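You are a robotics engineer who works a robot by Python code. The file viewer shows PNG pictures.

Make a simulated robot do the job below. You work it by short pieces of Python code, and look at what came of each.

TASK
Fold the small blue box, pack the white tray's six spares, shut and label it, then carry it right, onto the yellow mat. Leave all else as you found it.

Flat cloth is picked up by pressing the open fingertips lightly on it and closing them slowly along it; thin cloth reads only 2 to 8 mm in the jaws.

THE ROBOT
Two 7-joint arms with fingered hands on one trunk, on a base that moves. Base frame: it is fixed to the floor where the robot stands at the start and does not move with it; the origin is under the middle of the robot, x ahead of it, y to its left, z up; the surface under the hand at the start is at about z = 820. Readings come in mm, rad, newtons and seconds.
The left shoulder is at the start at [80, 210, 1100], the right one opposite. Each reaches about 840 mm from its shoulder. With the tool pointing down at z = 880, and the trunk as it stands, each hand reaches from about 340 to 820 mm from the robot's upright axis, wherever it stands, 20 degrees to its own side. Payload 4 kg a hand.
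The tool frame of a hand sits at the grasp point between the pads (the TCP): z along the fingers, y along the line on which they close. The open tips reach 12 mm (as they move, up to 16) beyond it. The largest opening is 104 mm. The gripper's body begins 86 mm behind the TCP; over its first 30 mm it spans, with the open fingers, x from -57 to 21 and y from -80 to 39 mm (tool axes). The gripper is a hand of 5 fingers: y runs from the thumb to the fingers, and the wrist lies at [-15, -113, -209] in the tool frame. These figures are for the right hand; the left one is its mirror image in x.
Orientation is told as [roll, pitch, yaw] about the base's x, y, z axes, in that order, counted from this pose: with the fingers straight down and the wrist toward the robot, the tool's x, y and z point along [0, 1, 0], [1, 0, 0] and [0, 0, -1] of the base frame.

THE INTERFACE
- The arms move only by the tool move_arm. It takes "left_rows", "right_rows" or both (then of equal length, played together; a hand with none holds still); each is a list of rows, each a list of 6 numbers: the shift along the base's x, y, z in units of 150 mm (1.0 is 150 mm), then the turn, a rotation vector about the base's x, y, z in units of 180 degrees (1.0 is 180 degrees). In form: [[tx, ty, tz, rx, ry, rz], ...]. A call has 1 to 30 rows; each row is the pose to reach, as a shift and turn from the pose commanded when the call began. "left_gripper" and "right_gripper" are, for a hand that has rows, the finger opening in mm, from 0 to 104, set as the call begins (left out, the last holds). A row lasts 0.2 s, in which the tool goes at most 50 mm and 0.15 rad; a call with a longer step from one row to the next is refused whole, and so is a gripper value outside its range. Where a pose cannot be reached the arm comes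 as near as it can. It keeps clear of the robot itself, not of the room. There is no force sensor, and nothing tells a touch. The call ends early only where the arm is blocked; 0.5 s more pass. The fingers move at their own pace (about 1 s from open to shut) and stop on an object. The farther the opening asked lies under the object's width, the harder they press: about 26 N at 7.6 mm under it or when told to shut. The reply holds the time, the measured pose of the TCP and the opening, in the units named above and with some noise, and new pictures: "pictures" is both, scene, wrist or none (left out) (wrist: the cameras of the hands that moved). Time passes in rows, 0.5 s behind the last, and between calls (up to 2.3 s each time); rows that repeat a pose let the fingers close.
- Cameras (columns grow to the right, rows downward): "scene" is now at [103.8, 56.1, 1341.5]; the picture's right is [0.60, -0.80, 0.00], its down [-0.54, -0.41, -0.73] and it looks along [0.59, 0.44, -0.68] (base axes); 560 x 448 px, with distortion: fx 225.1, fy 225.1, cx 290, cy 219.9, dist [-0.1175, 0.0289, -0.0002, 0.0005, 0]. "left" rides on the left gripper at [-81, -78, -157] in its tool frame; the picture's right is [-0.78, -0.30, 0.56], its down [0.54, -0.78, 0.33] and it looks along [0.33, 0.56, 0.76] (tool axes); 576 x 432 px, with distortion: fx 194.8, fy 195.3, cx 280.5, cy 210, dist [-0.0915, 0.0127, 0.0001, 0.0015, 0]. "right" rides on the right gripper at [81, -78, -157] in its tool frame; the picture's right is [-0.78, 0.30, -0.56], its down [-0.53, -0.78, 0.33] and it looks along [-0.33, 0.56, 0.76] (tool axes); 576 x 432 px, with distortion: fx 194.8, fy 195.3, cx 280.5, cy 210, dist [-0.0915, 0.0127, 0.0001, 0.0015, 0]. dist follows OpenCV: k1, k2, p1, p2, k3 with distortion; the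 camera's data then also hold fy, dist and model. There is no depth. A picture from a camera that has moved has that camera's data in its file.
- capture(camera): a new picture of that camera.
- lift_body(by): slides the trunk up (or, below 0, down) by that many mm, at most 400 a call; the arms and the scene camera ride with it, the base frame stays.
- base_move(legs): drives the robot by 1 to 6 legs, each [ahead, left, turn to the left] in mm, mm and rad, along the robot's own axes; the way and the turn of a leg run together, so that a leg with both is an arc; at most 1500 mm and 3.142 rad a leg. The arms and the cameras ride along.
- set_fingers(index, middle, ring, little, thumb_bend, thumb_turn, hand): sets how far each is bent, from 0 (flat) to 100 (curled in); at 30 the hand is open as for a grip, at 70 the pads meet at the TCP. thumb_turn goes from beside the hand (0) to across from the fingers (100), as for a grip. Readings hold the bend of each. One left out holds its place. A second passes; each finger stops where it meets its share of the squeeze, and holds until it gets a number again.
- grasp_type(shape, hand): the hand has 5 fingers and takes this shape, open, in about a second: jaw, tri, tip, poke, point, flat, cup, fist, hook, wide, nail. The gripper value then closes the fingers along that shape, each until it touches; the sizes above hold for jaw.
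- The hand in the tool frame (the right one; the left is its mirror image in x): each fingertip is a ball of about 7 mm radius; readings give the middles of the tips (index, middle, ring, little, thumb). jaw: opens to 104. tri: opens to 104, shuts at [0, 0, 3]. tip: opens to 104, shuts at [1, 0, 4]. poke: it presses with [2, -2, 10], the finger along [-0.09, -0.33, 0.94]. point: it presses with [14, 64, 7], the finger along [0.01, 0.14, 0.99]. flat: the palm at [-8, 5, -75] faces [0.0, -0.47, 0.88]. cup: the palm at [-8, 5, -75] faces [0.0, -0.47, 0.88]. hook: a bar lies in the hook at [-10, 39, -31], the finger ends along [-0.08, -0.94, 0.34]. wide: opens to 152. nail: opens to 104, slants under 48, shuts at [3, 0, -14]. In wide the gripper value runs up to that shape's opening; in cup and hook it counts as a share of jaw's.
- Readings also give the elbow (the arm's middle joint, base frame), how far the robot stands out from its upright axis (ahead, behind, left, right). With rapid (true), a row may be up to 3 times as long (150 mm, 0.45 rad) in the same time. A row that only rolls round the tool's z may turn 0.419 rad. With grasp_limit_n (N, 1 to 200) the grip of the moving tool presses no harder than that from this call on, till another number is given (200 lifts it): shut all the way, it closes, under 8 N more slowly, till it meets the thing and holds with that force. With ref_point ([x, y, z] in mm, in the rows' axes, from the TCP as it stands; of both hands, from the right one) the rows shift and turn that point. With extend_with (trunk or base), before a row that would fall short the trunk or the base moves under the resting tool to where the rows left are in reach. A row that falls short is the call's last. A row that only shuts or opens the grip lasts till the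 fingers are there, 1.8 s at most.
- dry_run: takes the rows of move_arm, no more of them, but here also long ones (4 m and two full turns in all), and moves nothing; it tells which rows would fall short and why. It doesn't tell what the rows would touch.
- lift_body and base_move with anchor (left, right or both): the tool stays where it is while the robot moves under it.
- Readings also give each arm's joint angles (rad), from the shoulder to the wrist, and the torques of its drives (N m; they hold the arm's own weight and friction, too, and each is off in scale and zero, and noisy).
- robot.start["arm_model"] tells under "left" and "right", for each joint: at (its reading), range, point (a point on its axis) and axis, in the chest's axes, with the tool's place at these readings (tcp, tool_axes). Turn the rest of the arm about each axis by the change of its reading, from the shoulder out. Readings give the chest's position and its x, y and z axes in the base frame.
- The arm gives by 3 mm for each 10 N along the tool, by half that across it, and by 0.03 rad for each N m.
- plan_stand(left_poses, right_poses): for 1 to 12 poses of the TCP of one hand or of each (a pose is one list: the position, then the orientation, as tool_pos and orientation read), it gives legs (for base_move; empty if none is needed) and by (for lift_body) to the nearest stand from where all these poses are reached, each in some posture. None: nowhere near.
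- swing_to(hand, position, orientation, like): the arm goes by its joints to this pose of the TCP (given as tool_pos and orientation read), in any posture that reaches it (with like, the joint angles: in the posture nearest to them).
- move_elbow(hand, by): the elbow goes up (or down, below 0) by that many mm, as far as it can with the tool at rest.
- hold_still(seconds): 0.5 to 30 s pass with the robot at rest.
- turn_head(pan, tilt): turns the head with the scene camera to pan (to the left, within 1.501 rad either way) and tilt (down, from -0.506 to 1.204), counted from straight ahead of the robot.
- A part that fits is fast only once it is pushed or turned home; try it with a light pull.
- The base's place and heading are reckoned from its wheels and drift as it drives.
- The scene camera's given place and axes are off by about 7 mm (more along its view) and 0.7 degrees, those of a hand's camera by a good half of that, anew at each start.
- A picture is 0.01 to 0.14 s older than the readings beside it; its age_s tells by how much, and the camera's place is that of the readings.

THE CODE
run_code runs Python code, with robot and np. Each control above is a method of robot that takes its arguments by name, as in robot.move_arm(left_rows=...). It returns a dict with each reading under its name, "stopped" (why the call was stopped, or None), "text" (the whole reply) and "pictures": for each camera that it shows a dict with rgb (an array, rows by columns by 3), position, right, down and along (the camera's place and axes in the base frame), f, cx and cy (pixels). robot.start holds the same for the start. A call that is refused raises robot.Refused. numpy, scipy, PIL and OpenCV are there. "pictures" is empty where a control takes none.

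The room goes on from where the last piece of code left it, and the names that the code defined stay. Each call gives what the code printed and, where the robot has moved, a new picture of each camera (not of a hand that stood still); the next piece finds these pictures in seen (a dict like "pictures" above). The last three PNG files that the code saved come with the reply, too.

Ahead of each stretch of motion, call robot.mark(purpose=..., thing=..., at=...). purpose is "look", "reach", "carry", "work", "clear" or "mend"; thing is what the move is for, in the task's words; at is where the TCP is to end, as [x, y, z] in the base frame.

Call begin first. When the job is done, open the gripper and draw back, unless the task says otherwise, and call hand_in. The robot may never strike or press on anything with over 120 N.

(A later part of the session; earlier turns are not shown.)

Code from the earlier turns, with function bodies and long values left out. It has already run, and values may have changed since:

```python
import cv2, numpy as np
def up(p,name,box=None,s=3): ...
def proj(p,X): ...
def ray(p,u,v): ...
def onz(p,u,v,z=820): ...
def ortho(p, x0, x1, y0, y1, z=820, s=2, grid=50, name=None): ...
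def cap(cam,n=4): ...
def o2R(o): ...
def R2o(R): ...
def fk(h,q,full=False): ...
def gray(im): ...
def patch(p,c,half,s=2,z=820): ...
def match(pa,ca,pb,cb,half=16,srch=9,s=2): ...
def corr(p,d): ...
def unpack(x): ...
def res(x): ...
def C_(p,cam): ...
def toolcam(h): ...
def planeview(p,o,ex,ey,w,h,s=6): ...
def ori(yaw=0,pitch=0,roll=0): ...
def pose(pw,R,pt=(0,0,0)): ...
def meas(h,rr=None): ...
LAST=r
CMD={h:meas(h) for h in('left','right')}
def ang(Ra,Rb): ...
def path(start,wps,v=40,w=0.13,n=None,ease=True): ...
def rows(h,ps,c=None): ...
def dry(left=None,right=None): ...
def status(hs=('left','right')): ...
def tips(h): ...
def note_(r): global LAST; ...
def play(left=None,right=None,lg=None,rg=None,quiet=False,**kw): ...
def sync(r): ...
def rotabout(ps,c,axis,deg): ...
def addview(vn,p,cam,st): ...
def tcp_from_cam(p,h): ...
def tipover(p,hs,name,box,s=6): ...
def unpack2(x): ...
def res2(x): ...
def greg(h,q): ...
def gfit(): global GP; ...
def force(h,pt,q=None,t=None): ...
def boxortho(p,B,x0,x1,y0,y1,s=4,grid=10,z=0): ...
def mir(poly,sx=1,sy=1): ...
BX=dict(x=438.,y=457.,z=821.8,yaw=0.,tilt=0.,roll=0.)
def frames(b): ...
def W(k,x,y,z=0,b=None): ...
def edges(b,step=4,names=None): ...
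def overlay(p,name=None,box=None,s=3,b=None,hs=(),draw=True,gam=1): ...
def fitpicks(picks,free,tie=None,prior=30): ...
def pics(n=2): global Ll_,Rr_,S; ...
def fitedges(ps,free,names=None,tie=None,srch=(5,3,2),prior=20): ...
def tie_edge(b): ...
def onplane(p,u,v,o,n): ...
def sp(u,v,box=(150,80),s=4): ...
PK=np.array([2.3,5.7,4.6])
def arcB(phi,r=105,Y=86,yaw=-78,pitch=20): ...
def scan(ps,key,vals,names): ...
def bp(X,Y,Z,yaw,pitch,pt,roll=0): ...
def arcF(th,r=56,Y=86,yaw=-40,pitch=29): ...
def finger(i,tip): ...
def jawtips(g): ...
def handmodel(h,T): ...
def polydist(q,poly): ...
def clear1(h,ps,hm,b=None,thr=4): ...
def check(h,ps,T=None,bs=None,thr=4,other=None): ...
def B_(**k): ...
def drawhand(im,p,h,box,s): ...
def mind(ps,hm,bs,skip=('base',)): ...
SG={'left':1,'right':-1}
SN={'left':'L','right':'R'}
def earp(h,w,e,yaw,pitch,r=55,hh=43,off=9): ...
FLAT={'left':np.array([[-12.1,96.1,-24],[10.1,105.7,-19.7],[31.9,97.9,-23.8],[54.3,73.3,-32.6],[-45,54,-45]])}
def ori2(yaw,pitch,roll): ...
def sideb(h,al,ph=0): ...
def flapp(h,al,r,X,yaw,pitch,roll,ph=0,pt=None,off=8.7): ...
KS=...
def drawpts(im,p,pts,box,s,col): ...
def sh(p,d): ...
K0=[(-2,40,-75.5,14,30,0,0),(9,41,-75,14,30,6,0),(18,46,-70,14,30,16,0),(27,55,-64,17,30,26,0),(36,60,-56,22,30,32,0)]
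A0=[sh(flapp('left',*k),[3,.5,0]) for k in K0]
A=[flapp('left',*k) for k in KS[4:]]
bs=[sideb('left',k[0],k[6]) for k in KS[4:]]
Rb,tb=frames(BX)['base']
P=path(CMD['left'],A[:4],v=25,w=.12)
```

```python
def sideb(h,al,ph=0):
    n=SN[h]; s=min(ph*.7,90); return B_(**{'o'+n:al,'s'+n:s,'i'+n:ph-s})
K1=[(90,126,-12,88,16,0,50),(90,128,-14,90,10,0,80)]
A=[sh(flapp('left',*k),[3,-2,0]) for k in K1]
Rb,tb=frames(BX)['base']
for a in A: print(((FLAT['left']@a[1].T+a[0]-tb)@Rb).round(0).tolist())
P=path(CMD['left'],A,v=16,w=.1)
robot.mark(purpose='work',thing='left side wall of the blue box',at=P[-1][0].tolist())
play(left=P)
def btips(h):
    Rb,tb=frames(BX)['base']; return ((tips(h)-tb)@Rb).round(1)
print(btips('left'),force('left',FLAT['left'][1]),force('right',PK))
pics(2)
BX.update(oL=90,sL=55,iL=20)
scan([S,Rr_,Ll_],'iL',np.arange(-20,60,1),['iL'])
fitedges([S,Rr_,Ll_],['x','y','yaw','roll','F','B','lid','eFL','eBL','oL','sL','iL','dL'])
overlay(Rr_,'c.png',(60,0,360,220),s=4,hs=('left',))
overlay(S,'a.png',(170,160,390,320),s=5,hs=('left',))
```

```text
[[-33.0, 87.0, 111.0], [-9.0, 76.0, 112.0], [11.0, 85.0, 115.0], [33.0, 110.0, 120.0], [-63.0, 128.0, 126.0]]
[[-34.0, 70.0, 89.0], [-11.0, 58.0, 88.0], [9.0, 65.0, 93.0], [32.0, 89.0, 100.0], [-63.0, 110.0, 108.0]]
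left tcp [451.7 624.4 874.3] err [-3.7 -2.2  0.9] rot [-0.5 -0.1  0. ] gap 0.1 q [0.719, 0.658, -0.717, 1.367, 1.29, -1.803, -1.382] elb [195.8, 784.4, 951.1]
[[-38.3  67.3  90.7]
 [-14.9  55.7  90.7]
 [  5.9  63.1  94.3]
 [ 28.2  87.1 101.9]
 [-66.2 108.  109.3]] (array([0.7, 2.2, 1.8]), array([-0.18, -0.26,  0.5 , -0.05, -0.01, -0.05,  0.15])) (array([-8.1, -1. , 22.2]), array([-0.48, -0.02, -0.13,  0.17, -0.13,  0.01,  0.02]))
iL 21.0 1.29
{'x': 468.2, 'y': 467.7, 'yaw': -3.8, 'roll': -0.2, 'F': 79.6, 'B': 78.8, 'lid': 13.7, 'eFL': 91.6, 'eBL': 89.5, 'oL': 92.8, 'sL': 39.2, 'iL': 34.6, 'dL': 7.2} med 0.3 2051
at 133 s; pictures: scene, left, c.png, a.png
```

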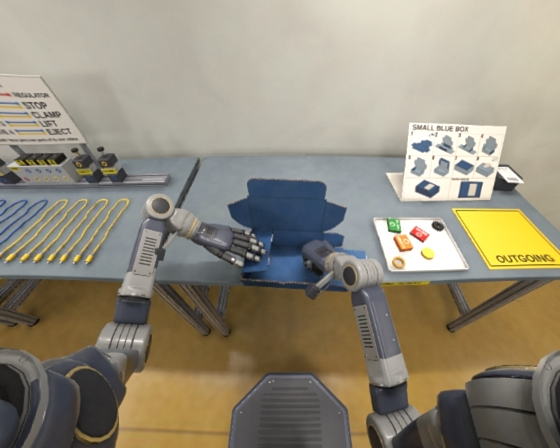

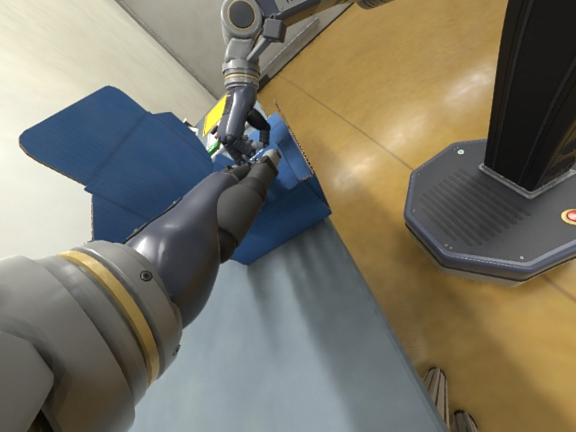

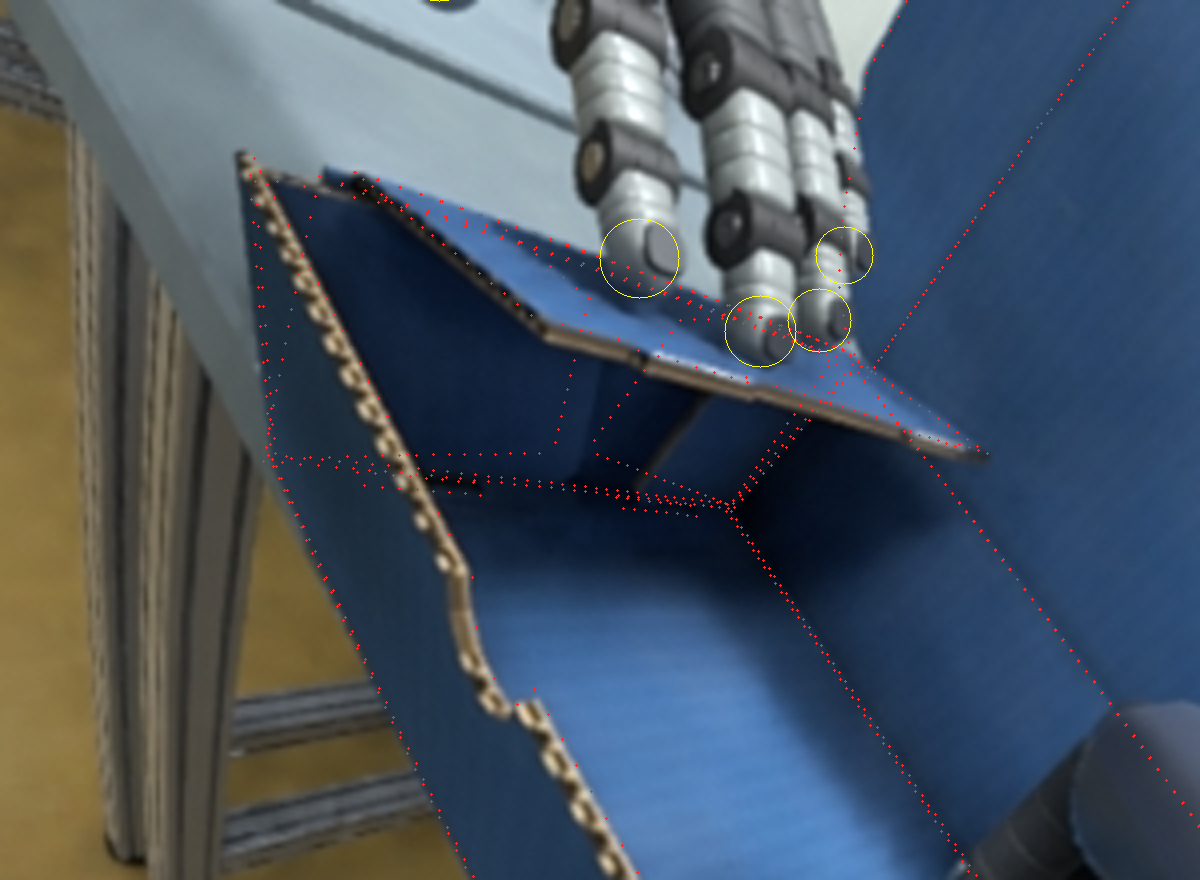

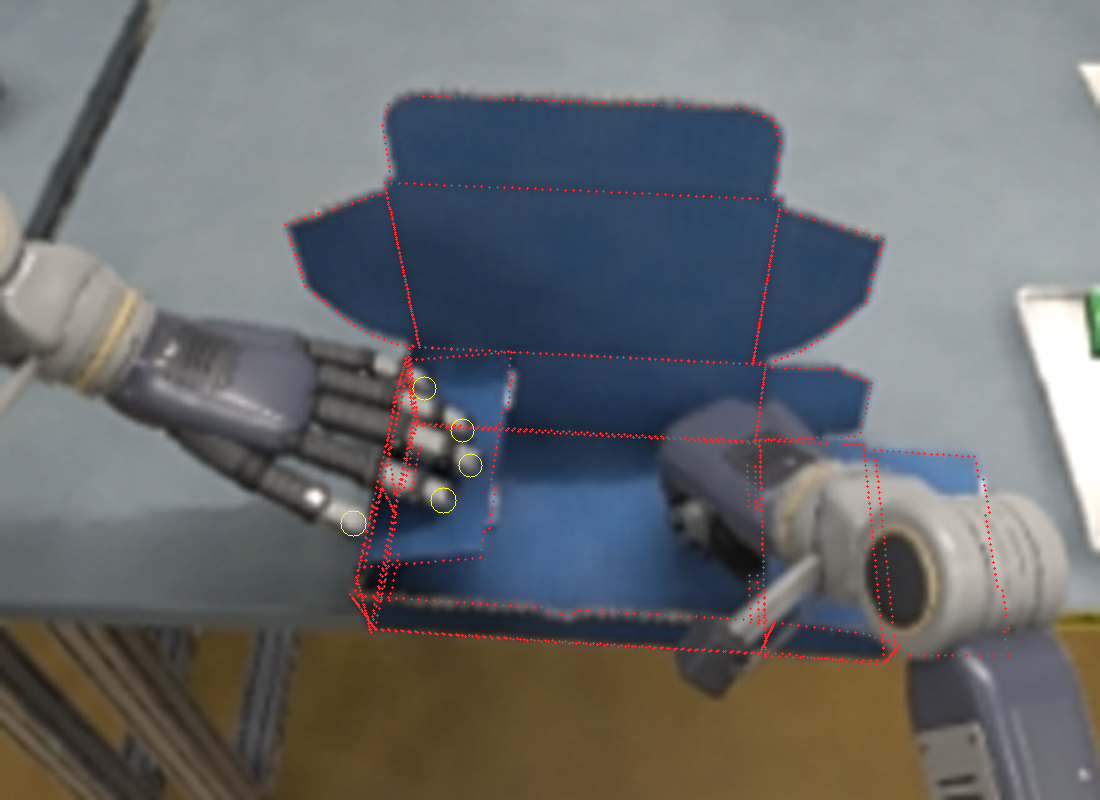

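```python
pics(5)
b=B_(eFL=103,eBL=104)
overlay(Rr_,'c.png',(110,20,320,150),s=6,gam=.45,draw=False)
overlay(Rr_,'b.png',(110,20,320,150),s=6,gam=.45,b=b)
```

```text
at 133 s; pictures: c.png, b.png
```

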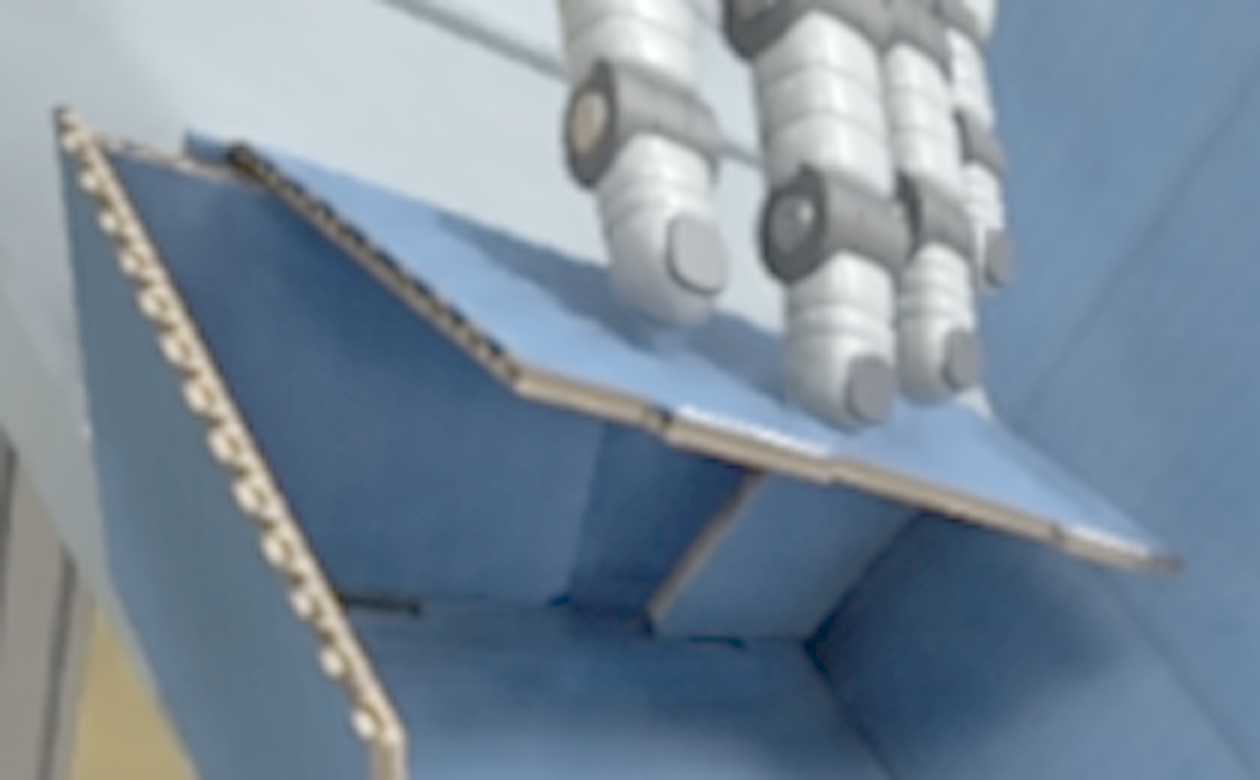

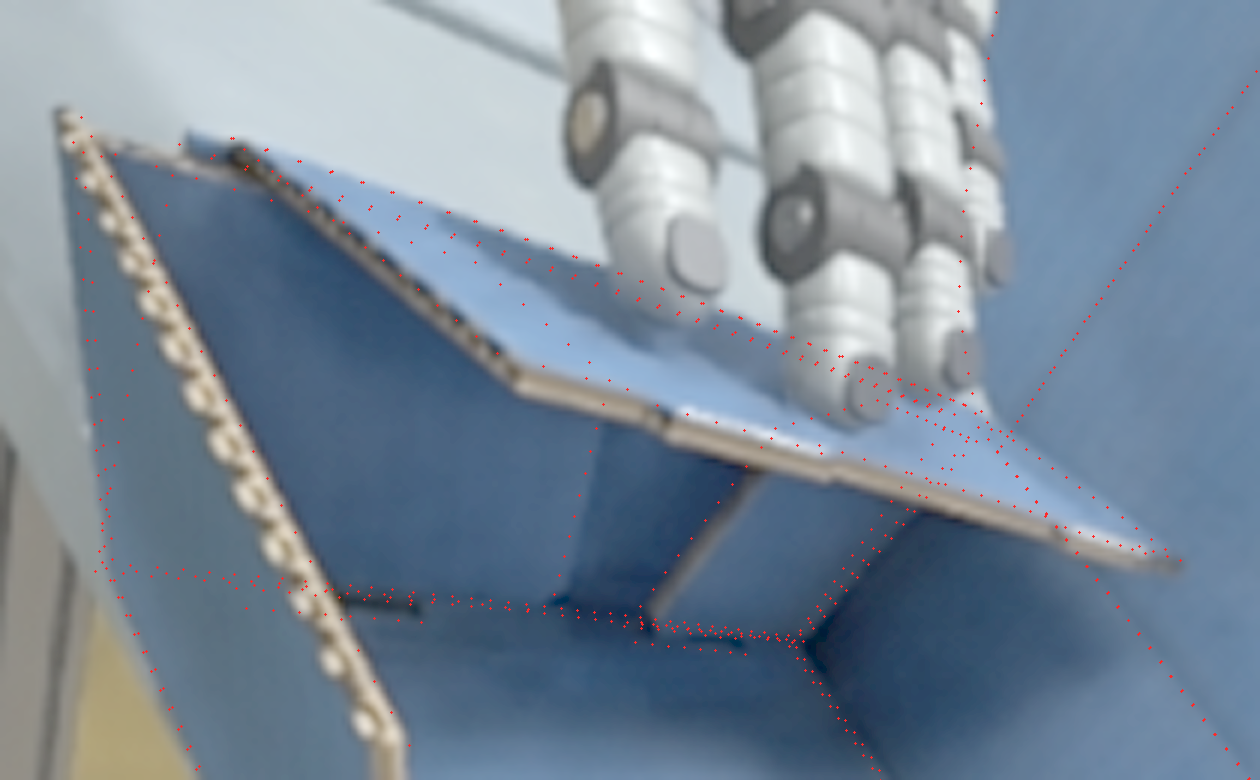

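```python
BX.update(eFL=104,eBL=106)
robot.mark(purpose='work',thing='left side wall of the blue box',at=CMD['left'][0].tolist())
r=note_(robot.grasp_type(shape='wide',hand='left'))
print(LAST['left_fingertips'],LAST['left_bend'],LAST['left_finger_gap'])
print(btips('left'),force('left',LAST['left_fingertips'][1]),force('right',PK))
pics(2)
scan([S,Rr_,Ll_],'oL',np.arange(60,100,1),['oL','sL','iL'])
fitedges([S,Rr_,Ll_],['x','y','yaw','roll','F','B','lid','oL','sL','iL'])
overlay(Rr_,'c.png',(60,0,360,220),s=4,hs=('left',),gam=.6)
overlay(S,'a.png',(170,160,390,320),s=5,hs=('left',))
```

```text
[[-7.5, 84.7, -16.0], [11.1, 90.3, -16.4], [28.2, 86.0, -17.8], [46.8, 77.4, -38.3], [-10.0, -73.6, -7.8]] [12.0, 12.0, 11.0, 0.0, 2.0, 78.0] 127.2
[[-33.3  72.9  85.2]
 [-14.7  67.5  86.6]
 [  2.3  71.9  87.2]
 [ 20.9  84.1 105.9]
 [-35.7 227.2  48.6]] (array([ 0. , -2.3,  2.8]), array([ 0.2 , -0.8 ,  0.62, -0.06,  0.02, -0.02,  0.2 ])) (array([-9.8, -0.8, 22. ]), array([-0.46,  0.51,  0.19,  0.12, -0.15, -0.05, -0.02]))
oL 98.0 1.63
{'x': 469.2, 'y': 466.9, 'yaw': -3.8, 'roll': -0.2, 'F': 78.2, 'B': 79.1, 'lid': 13.7, 'oL': 99.2, 'sL': 42.1, 'iL': 27.0} med 0.28 1988
at 135 s; pictures: scene, left, c.png, a.png
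```

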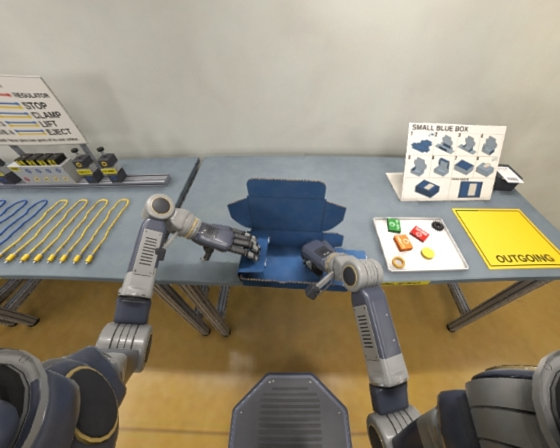

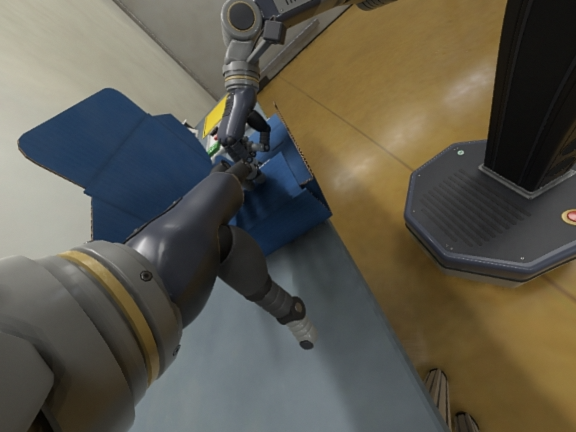

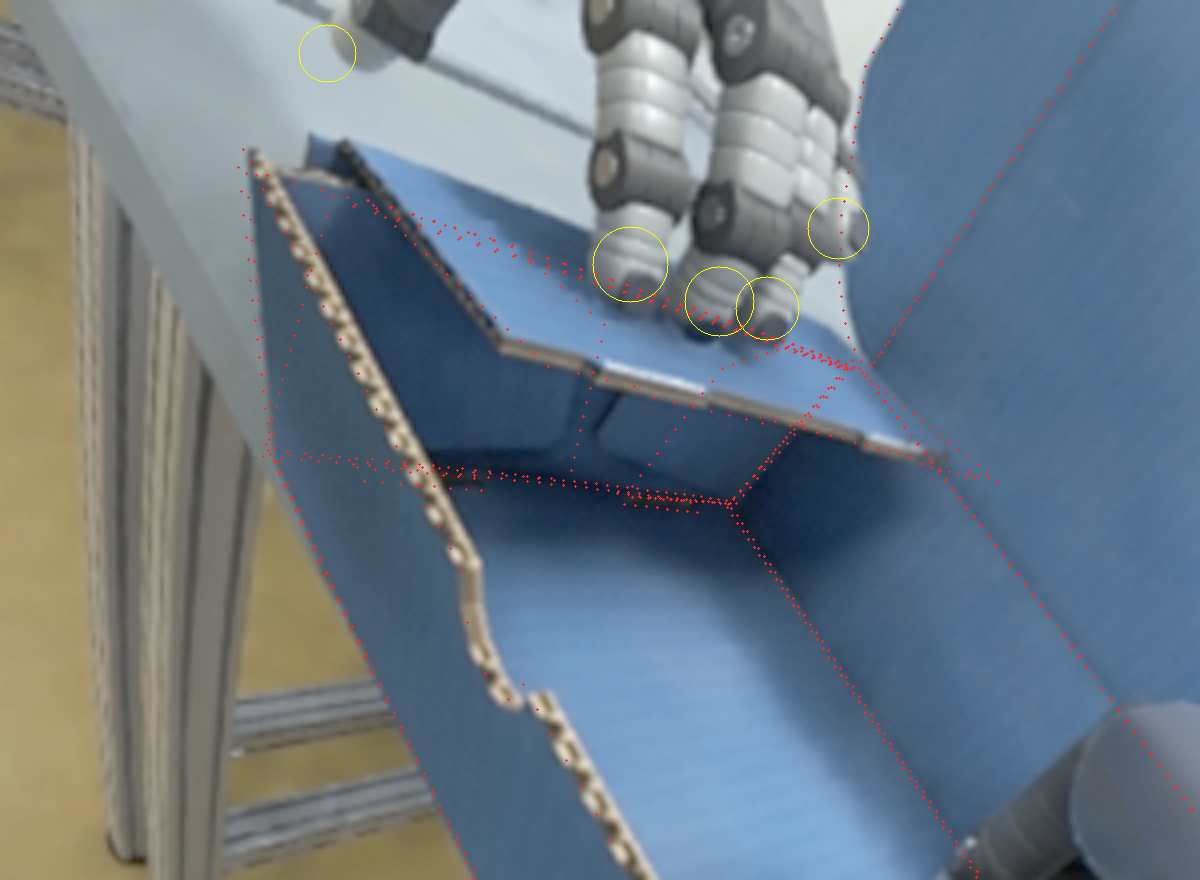

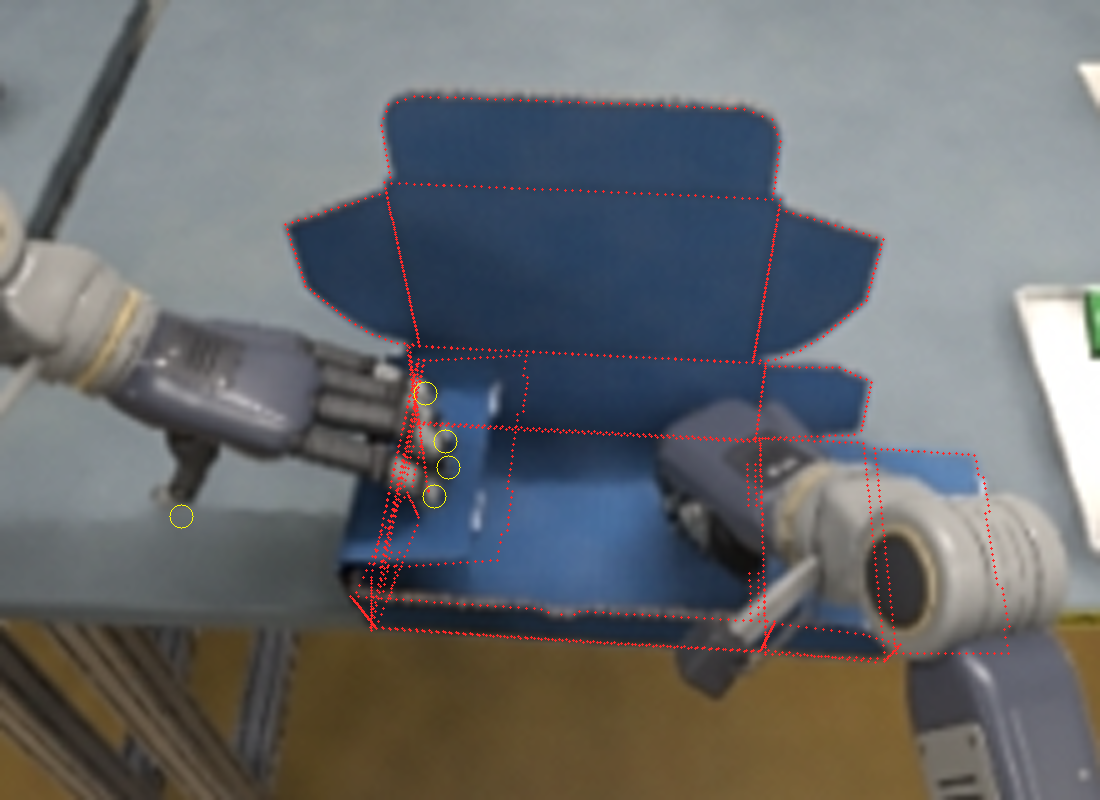

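```python
BX.update(x=468.2,y=467.7,oL=80,sL=50,iL=40,eFL=88,eBL=88)
fitedges([S,Rr_,Ll_],['F','B','lid','oL','sL','iL','eFL','eBL'])
overlay(Rr_,'c.png',(60,0,360,220),s=4,hs=('left',),gam=.6)
def midtip(h,g):
    y=7+g/2; z=float(np.interp(g,[0,40,70,104,128,152],[3.5,4.5,4.5,4,-2,-12])); return np.array([SG[h]*11,y,z])
def sideb(h,al,ph=0):
    n=SN[h]; s=min(ph*.52,90); return B_(**{'o'+n:al,'s'+n:s,'i'+n:ph-s})
def rollp(h,ph,s_,zt,X=-4,al=90):
    n=SN[h]; s=SG[h]; Rb,tb=frames(BX)['base']
    f=(W('i'+n,X,s*(191+s_),-9,sideb(h,al,ph))-tb)@Rb; t=np.array([X,s*124.,zt])
    d=f-t; g=np.hypot(d[1],d[2])-15; pit=np.degrees(np.arctan2(d[2],-s*d[1]))
    return f,g,pit
for ph,s_,zt in[(90,45,45),(105,45,48),(130,42,46),(155,38,42),(170,35,38),(180,33,36)]:
    f,g,pit=rollp('left',ph,s_,zt); print(ph,f.round(1),round(g,1),round(pit,1))
    p=bp(f[0],f[1],f[2],-90,pit,midtip('left',g))
    check('left',[p],T=jawtips(g)*[-1,1,1],bs=[sideb('left',90,ph)],thr=3,other=([CMD['right']],None))
```

```text
{'F': 78.9, 'B': 78.4, 'lid': 14.5, 'oL': 82.9, 'sL': 53.7, 'iL': 32.3, 'eFL': 93.6, 'eBL': 87.7} med 0.31 1987
90 [-4.  65.4 80.3] 53.4 31.1
l 0 {'oL': ('thTIP', 0.9), 'iL': ('idxTIP', -0.4)}
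105 [-4.  64.3 67.6] 47.9 18.2
l 0 {'oL': ('thTIP', 0.5), 'iL': ('idxTIP', -0.4)}
130 [-4.  71.7 49.3] 37.4 3.6
l 0 {'oL': ('thTIP', 0.1), 'iL': ('idxTIP', -0.3)}
155 [-4.  85.3 37.6] 24.0 -6.5
l 0 {'oL': ('thTIP', -0.1), 'iL': ('idxTIP', -0.2)}
170 [-4.  94.5 34.6] 14.6 -6.6
l 0 {'oL': ('thTIP', -0.1), 'iL': ('idxTIP', -0.1)}
180 [ -4.  100.5  34.5] 8.5 -3.7
l 0 {'eFL': ('idxTIP', 0.3), 'oL': ('thTIP', -0.1), 'iL': ('idxTIP', -0.0)}
at 135 s; pictures: c.png
```

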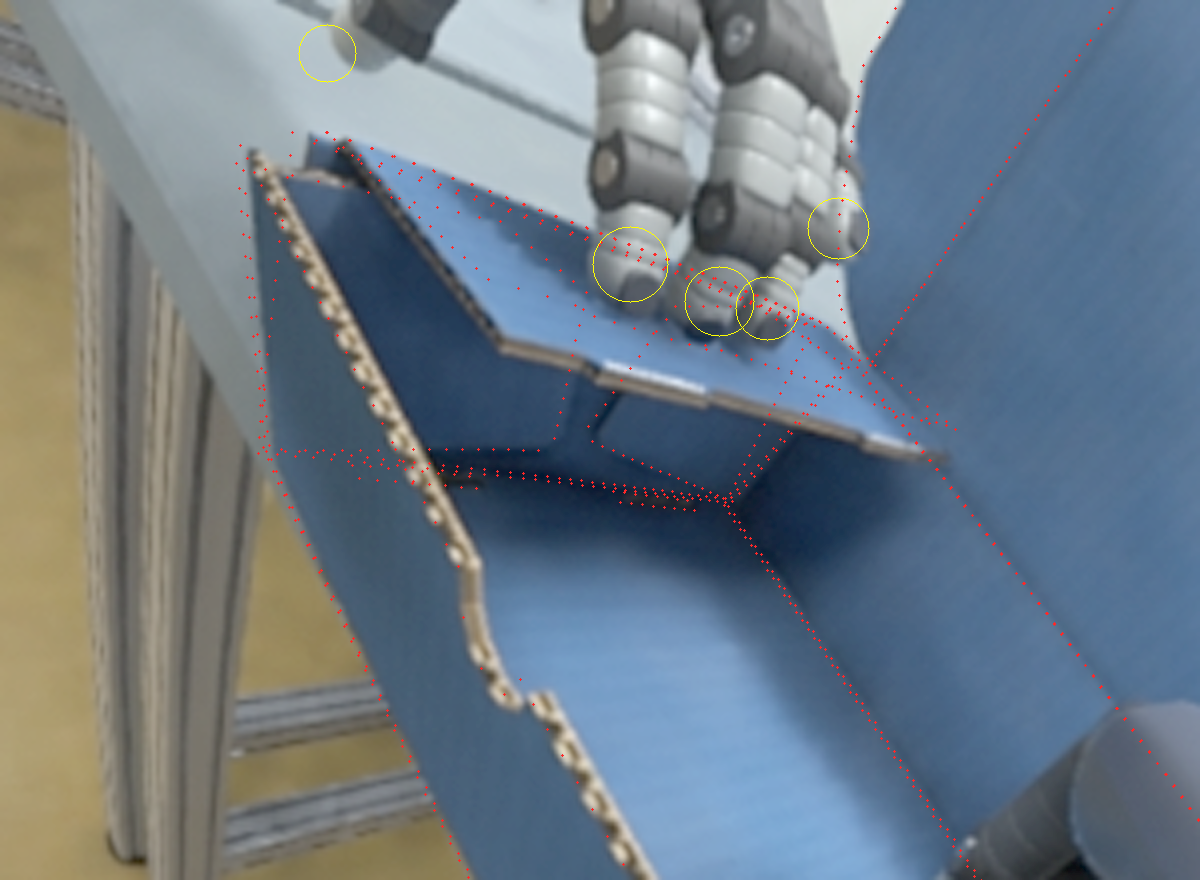

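```python
Rb,tb=frames(BX)['base']
f0=(CMD['left'][0]+CMD['left'][1]@midtip('left',152)-tb)@Rb; print(f0)
f1,g1,p1=rollp('left',105,45,48)
P=[]
for t in (0.2,0.4,0.6,0.8,1.0):
    g=max(g1,152-104*(t+.08)); u=t/1.0
    f=f0*(1-u)+f1*u+np.array([2*u,-6*np.sin(np.pi*u),0]); pit=10+(p1-10)*u**2
    P.append(bp(f[0],f[1],f[2],-90,pit,midtip('left',g)))
    print(t,g,((P[-1][0]-tb)@Rb).round(1))
robot.mark(purpose='work',thing='left side wall of the blue box',at=P[-1][0].tolist())
play(left=P,lg=float(g1))
print(LAST['left_fingertips'],LAST['left_bend'],LAST['left_finger_gap'])
print(btips('left'),force('left',LAST['left_fingertips'][1]),force('right',PK))
pics(2)
BX.update(oL=90,sL=55,iL=50,eFL=95,eBL=95,F=82,B=81)
fitedges([S,Rr_,Ll_],['x','y','yaw','roll','F','B','lid','oL','sL','iL'])
overlay(Rr_,'c.png',(60,0,360,220),s=4,hs=('left',),gam=.6)
overlay(S,'a.png',(170,160,390,320),s=5,hs=('left',))
overlay(Ll_,'b.png',(180,100,400,320),s=5,hs=('left',),gam=.6)
```

```text
[-11.8192  77.8571  78.0231]
0.2 122.88 [-20.9 138.9  63.2]
0.4 102.08 [-18.9 124.4  66.7]
0.6 81.28 [-16.9 111.4  65.5]
0.8 60.480000000000004 [-15.  100.6  64.4]
1.0 47.887142130694315 [-13.   95.1  62.4]
left tcp [461.  562.9 886.1] err [-0.3 -0.7  2.1] rot [-0.3 -0.1 -0.3] gap 71.3 q [0.599, 0.634, -0.675, 1.346, 1.379, -1.712, -1.337] elb [205.9, 764.3, 950.2]
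[[-6.2, 35.3, 4.1], [11.9, 37.7, 4.7], [26.7, 35.1, -0.4], [42.6, 36.3, -11.8], [0.1, -49.2, 3.5]] [48.0, 46.0, 49.0, 47.0, 38.0, 98.0] 71.3
[[-19.5  59.5  71.7]
 [ -1.5  57.   71.9]
 [ 13.3  61.   75.9]
 [ 29.2  63.4  87.1]
 [-12.9 139.9  45.8]] (array([-1.1, -3.2,  3.3]), array([-0.09, -0.09,  0.35, -0.62,  0.05, -0.01,  0.15])) (array([-2.7,  1.8, 21.6]), array([-0.43, -0.33, -0.1 ,  0.13, -0.06,  0.04,  0.07]))
{'x': 469.0, 'y': 467.8, 'yaw': -3.7, 'roll': -0.1, 'F': 82.6, 'B': 79.3, 'lid': 14.3, 'oL': 86.3, 'sL': 39.0, 'iL': 68.4} med 0.32 1977
at 136 s; pictures: scene, left, c.png, a.png, b.png
```

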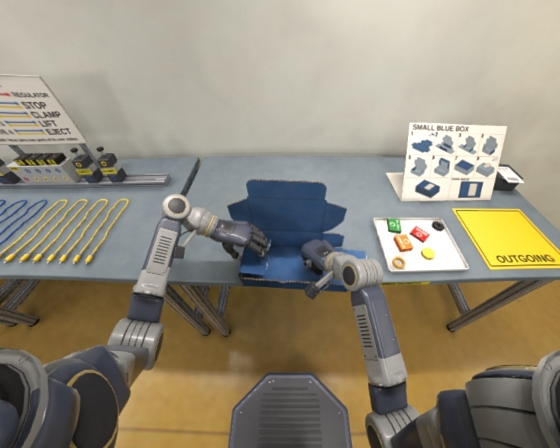

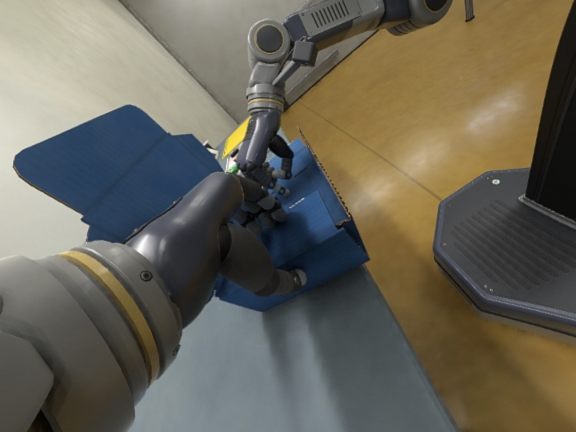

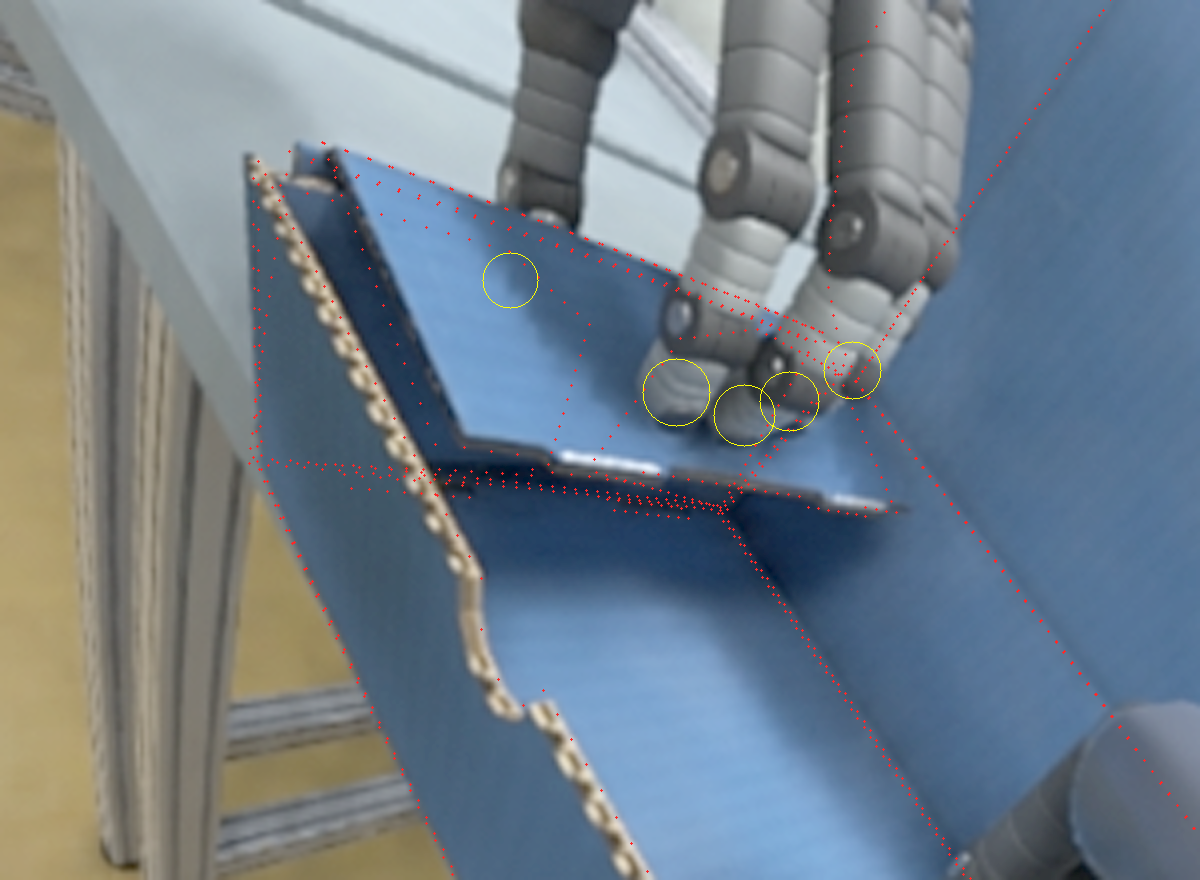

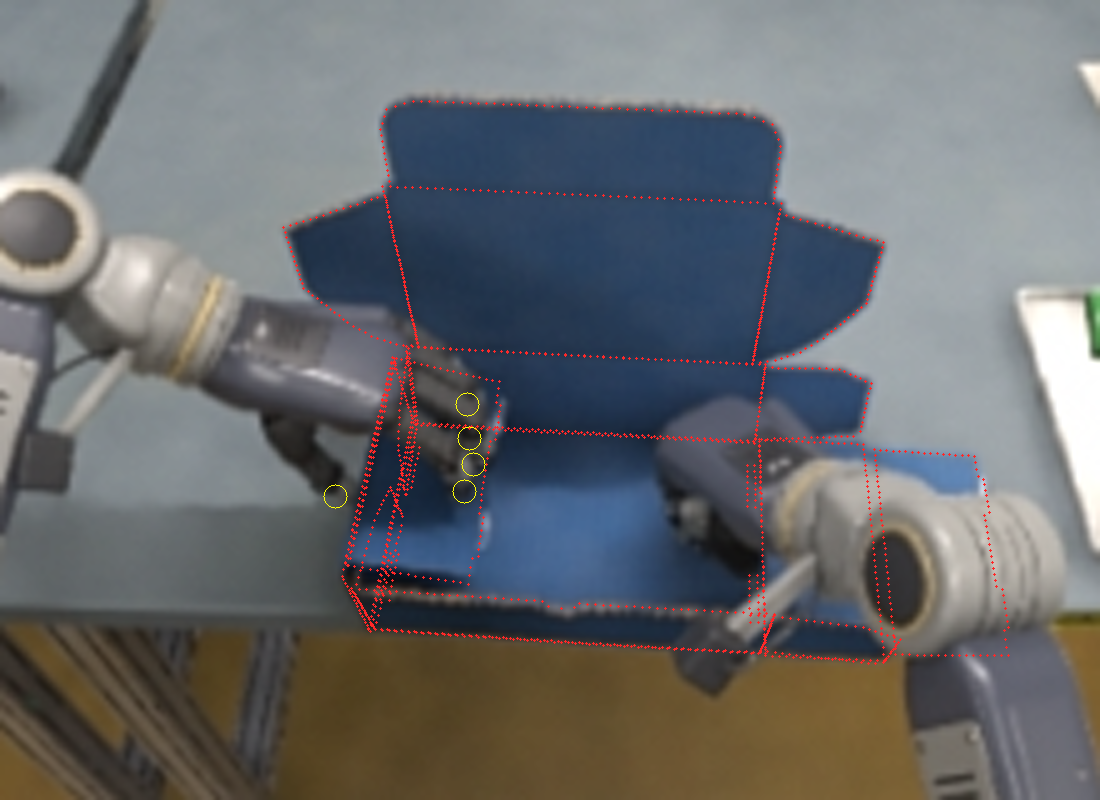

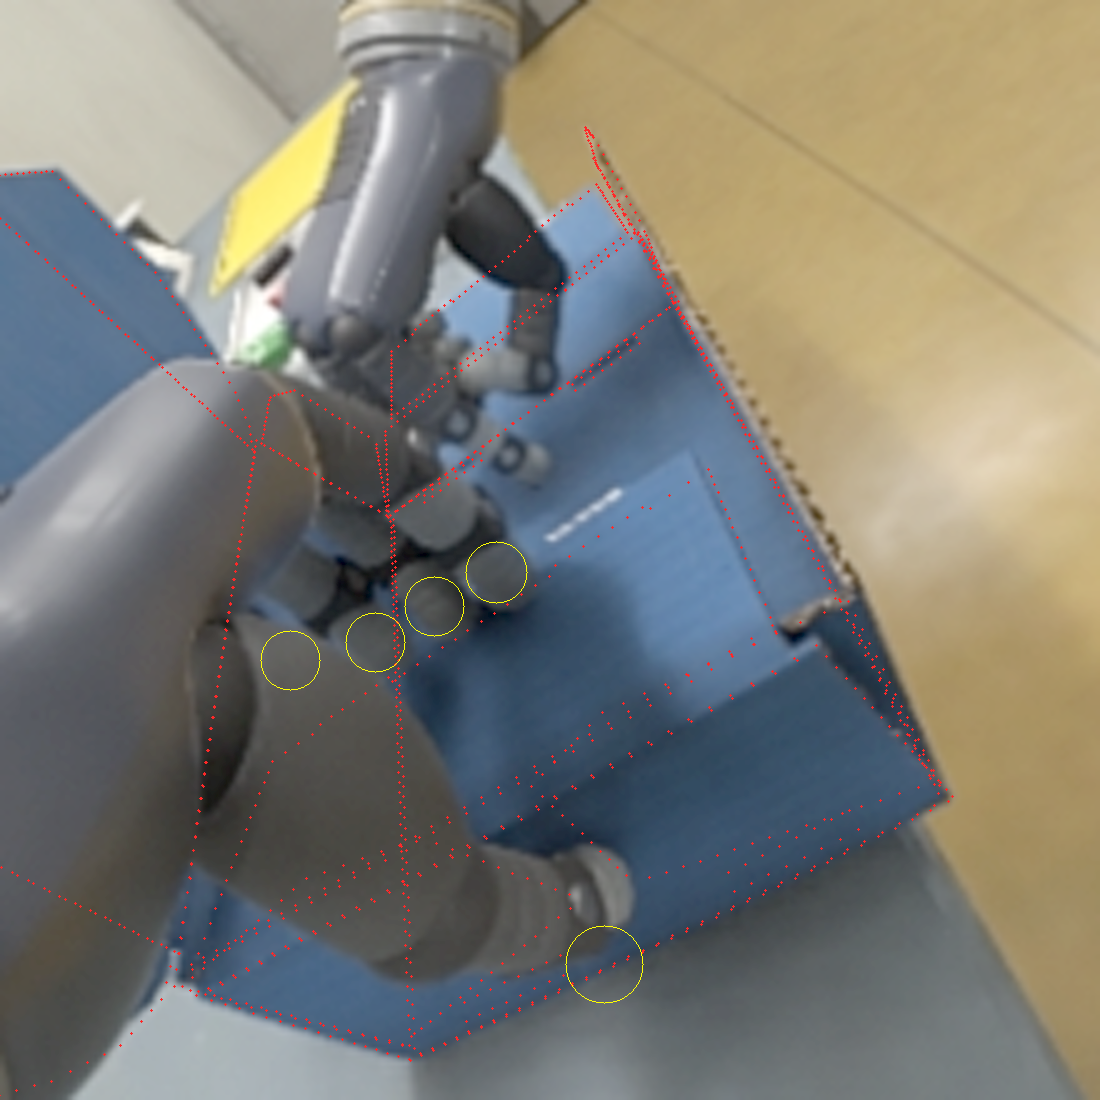

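```python
r=robot.capture(camera='left')
print([k for k in r.keys()])
if 'left_fingertips' in r:
    note_(r); print(LAST['left_fingertips'],LAST['left_bend'],LAST['left_finger_gap']); print(btips('left'),force('left',LAST['left_fingertips'][1]),force('right',PK)); status()
pics(3)
fitedges([S,Rr_,Ll_],['x','y','yaw','roll','F','B','lid','oL','sL','iL'])
overlay(Rr_,'c.png',(60,0,360,220),s=4,hs=('left',),gam=.6)
overlay(Ll_,'b.png',(180,100,400,320),s=5,hs=('left',),gam=.6)
```

```text
['stopped', 'text', 'taken', 'pictures']
{'x': 469.0, 'y': 467.9, 'yaw': -3.7, 'roll': -0.0, 'F': 82.7, 'B': 78.9, 'lid': 14.9, 'oL': 86.1, 'sL': 39.9, 'iL': 67.6} med 0.29 1958
at 136 s; pictures: c.png, b.png
```

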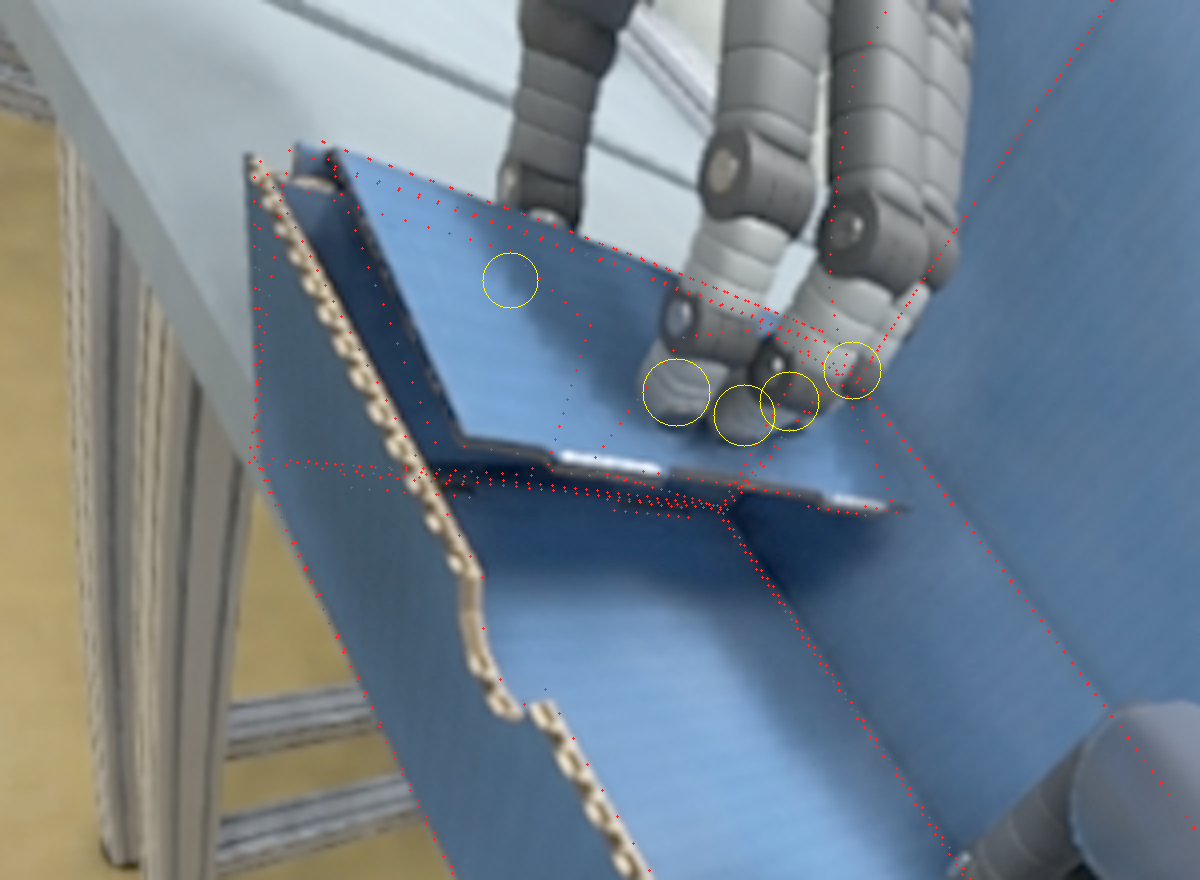

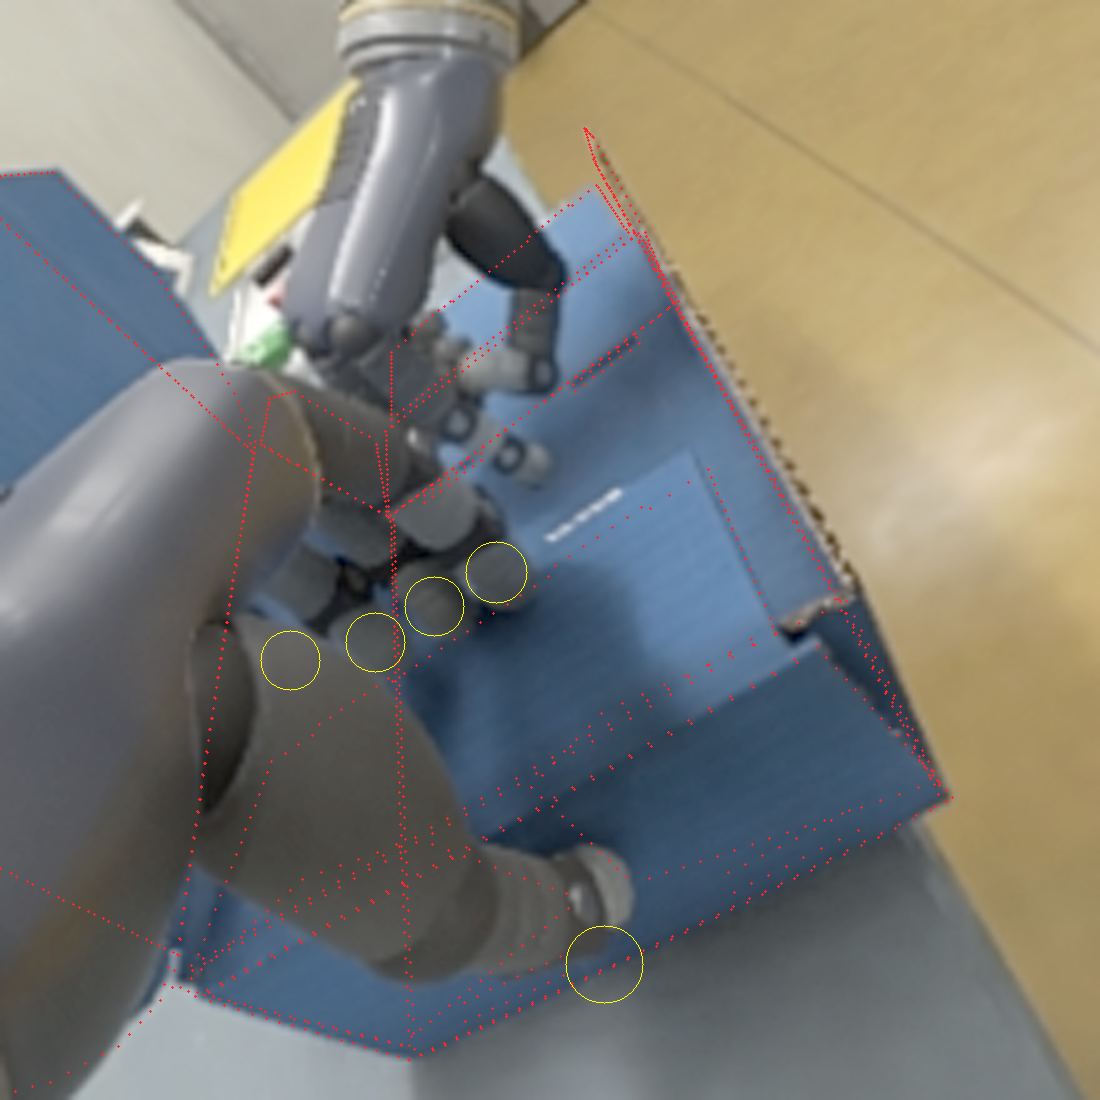

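```python
def rollpose(h,ph,s_,zt,X=-4,d=(0,0,0)):
    f,g,pit=rollp(h,ph,s_,zt,X); return sh(bp(f[0],f[1],f[2],-SG[h]*90,pit,midtip(h,g)),d),g
w1,_=rollpose('left',130,43,46,d=(1.5,0,0)); w2,g2=rollpose('left',152,39,43,d=(1.5,0,0))
P=path(CMD['left'],[w1,w2],v=14,w=.14,ease=False)
print(len(P),g2)
robot.mark(purpose='work',thing='left side wall of the blue box',at=P[-1][0].tolist())
play(left=P,lg=float(g2))
print(LAST['left_fingertips'],LAST['left_bend'],LAST['left_finger_gap'])
print(btips('left'),force('left',LAST['left_fingertips'][1]),force('right',PK))
pics(3)
BX.update(oL=89,sL=70,iL=80,eFL=92,eBL=92,F=85,B=84)
fitedges([S,Rr_,Ll_],['x','y','yaw','roll','F','B','lid','oL','sL','iL'])
overlay(Rr_,'c.png',(60,0,360,220),s=4,hs=('left',),gam=.6)
overlay(Ll_,'b.png',(180,100,400,320),s=5,hs=('left',),gam=.6)
```

```text
4 26.03273170782264
left tcp [462.5 566.6 877.6] err [ 0.4 -4.7 11.1] rot [-1.5 -0.6 -0.1] gap 22.4 q [0.534, 0.733, -0.841, 1.471, 1.094, -1.721, -1.11] elb [235.4, 771.9, 968.8]
[[-6.5, 12.2, 3.4], [10.8, 14.7, 1.4], [27.1, 12.6, 0.4], [41.7, 13.1, -12.0], [-1.2, -24.9, 3.0]] [67.0, 66.0, 66.0, 66.0, 57.0, 100.0] 22.4
[[-19.2  86.2  51.2]
 [ -2.   83.5  53.2]
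 [ 14.3  85.5  54.5]
 [ 28.8  83.8  67. ]
 [-13.9 123.1  55.1]] (array([ 2.6, -5.3, 23.1]), array([ 0.07, -0.6 ,  0.66,  0.25, -0.05,  0.04,  0.45])) (array([ 1.8,  4.6, 20.5]), array([-0.65, -0.07,  0.13,  0.15, -0.1 ,  0.02,  0.05]))
{'x': 469.2, 'y': 468.4, 'yaw': -3.5, 'roll': -0.0, 'F': 83.8, 'B': 82.1, 'lid': 12.0, 'oL': 88.6, 'sL': 44.8, 'iL': 95.9} med 0.28 1877
at 138 s; pictures: scene, left, c.png, b.png
```

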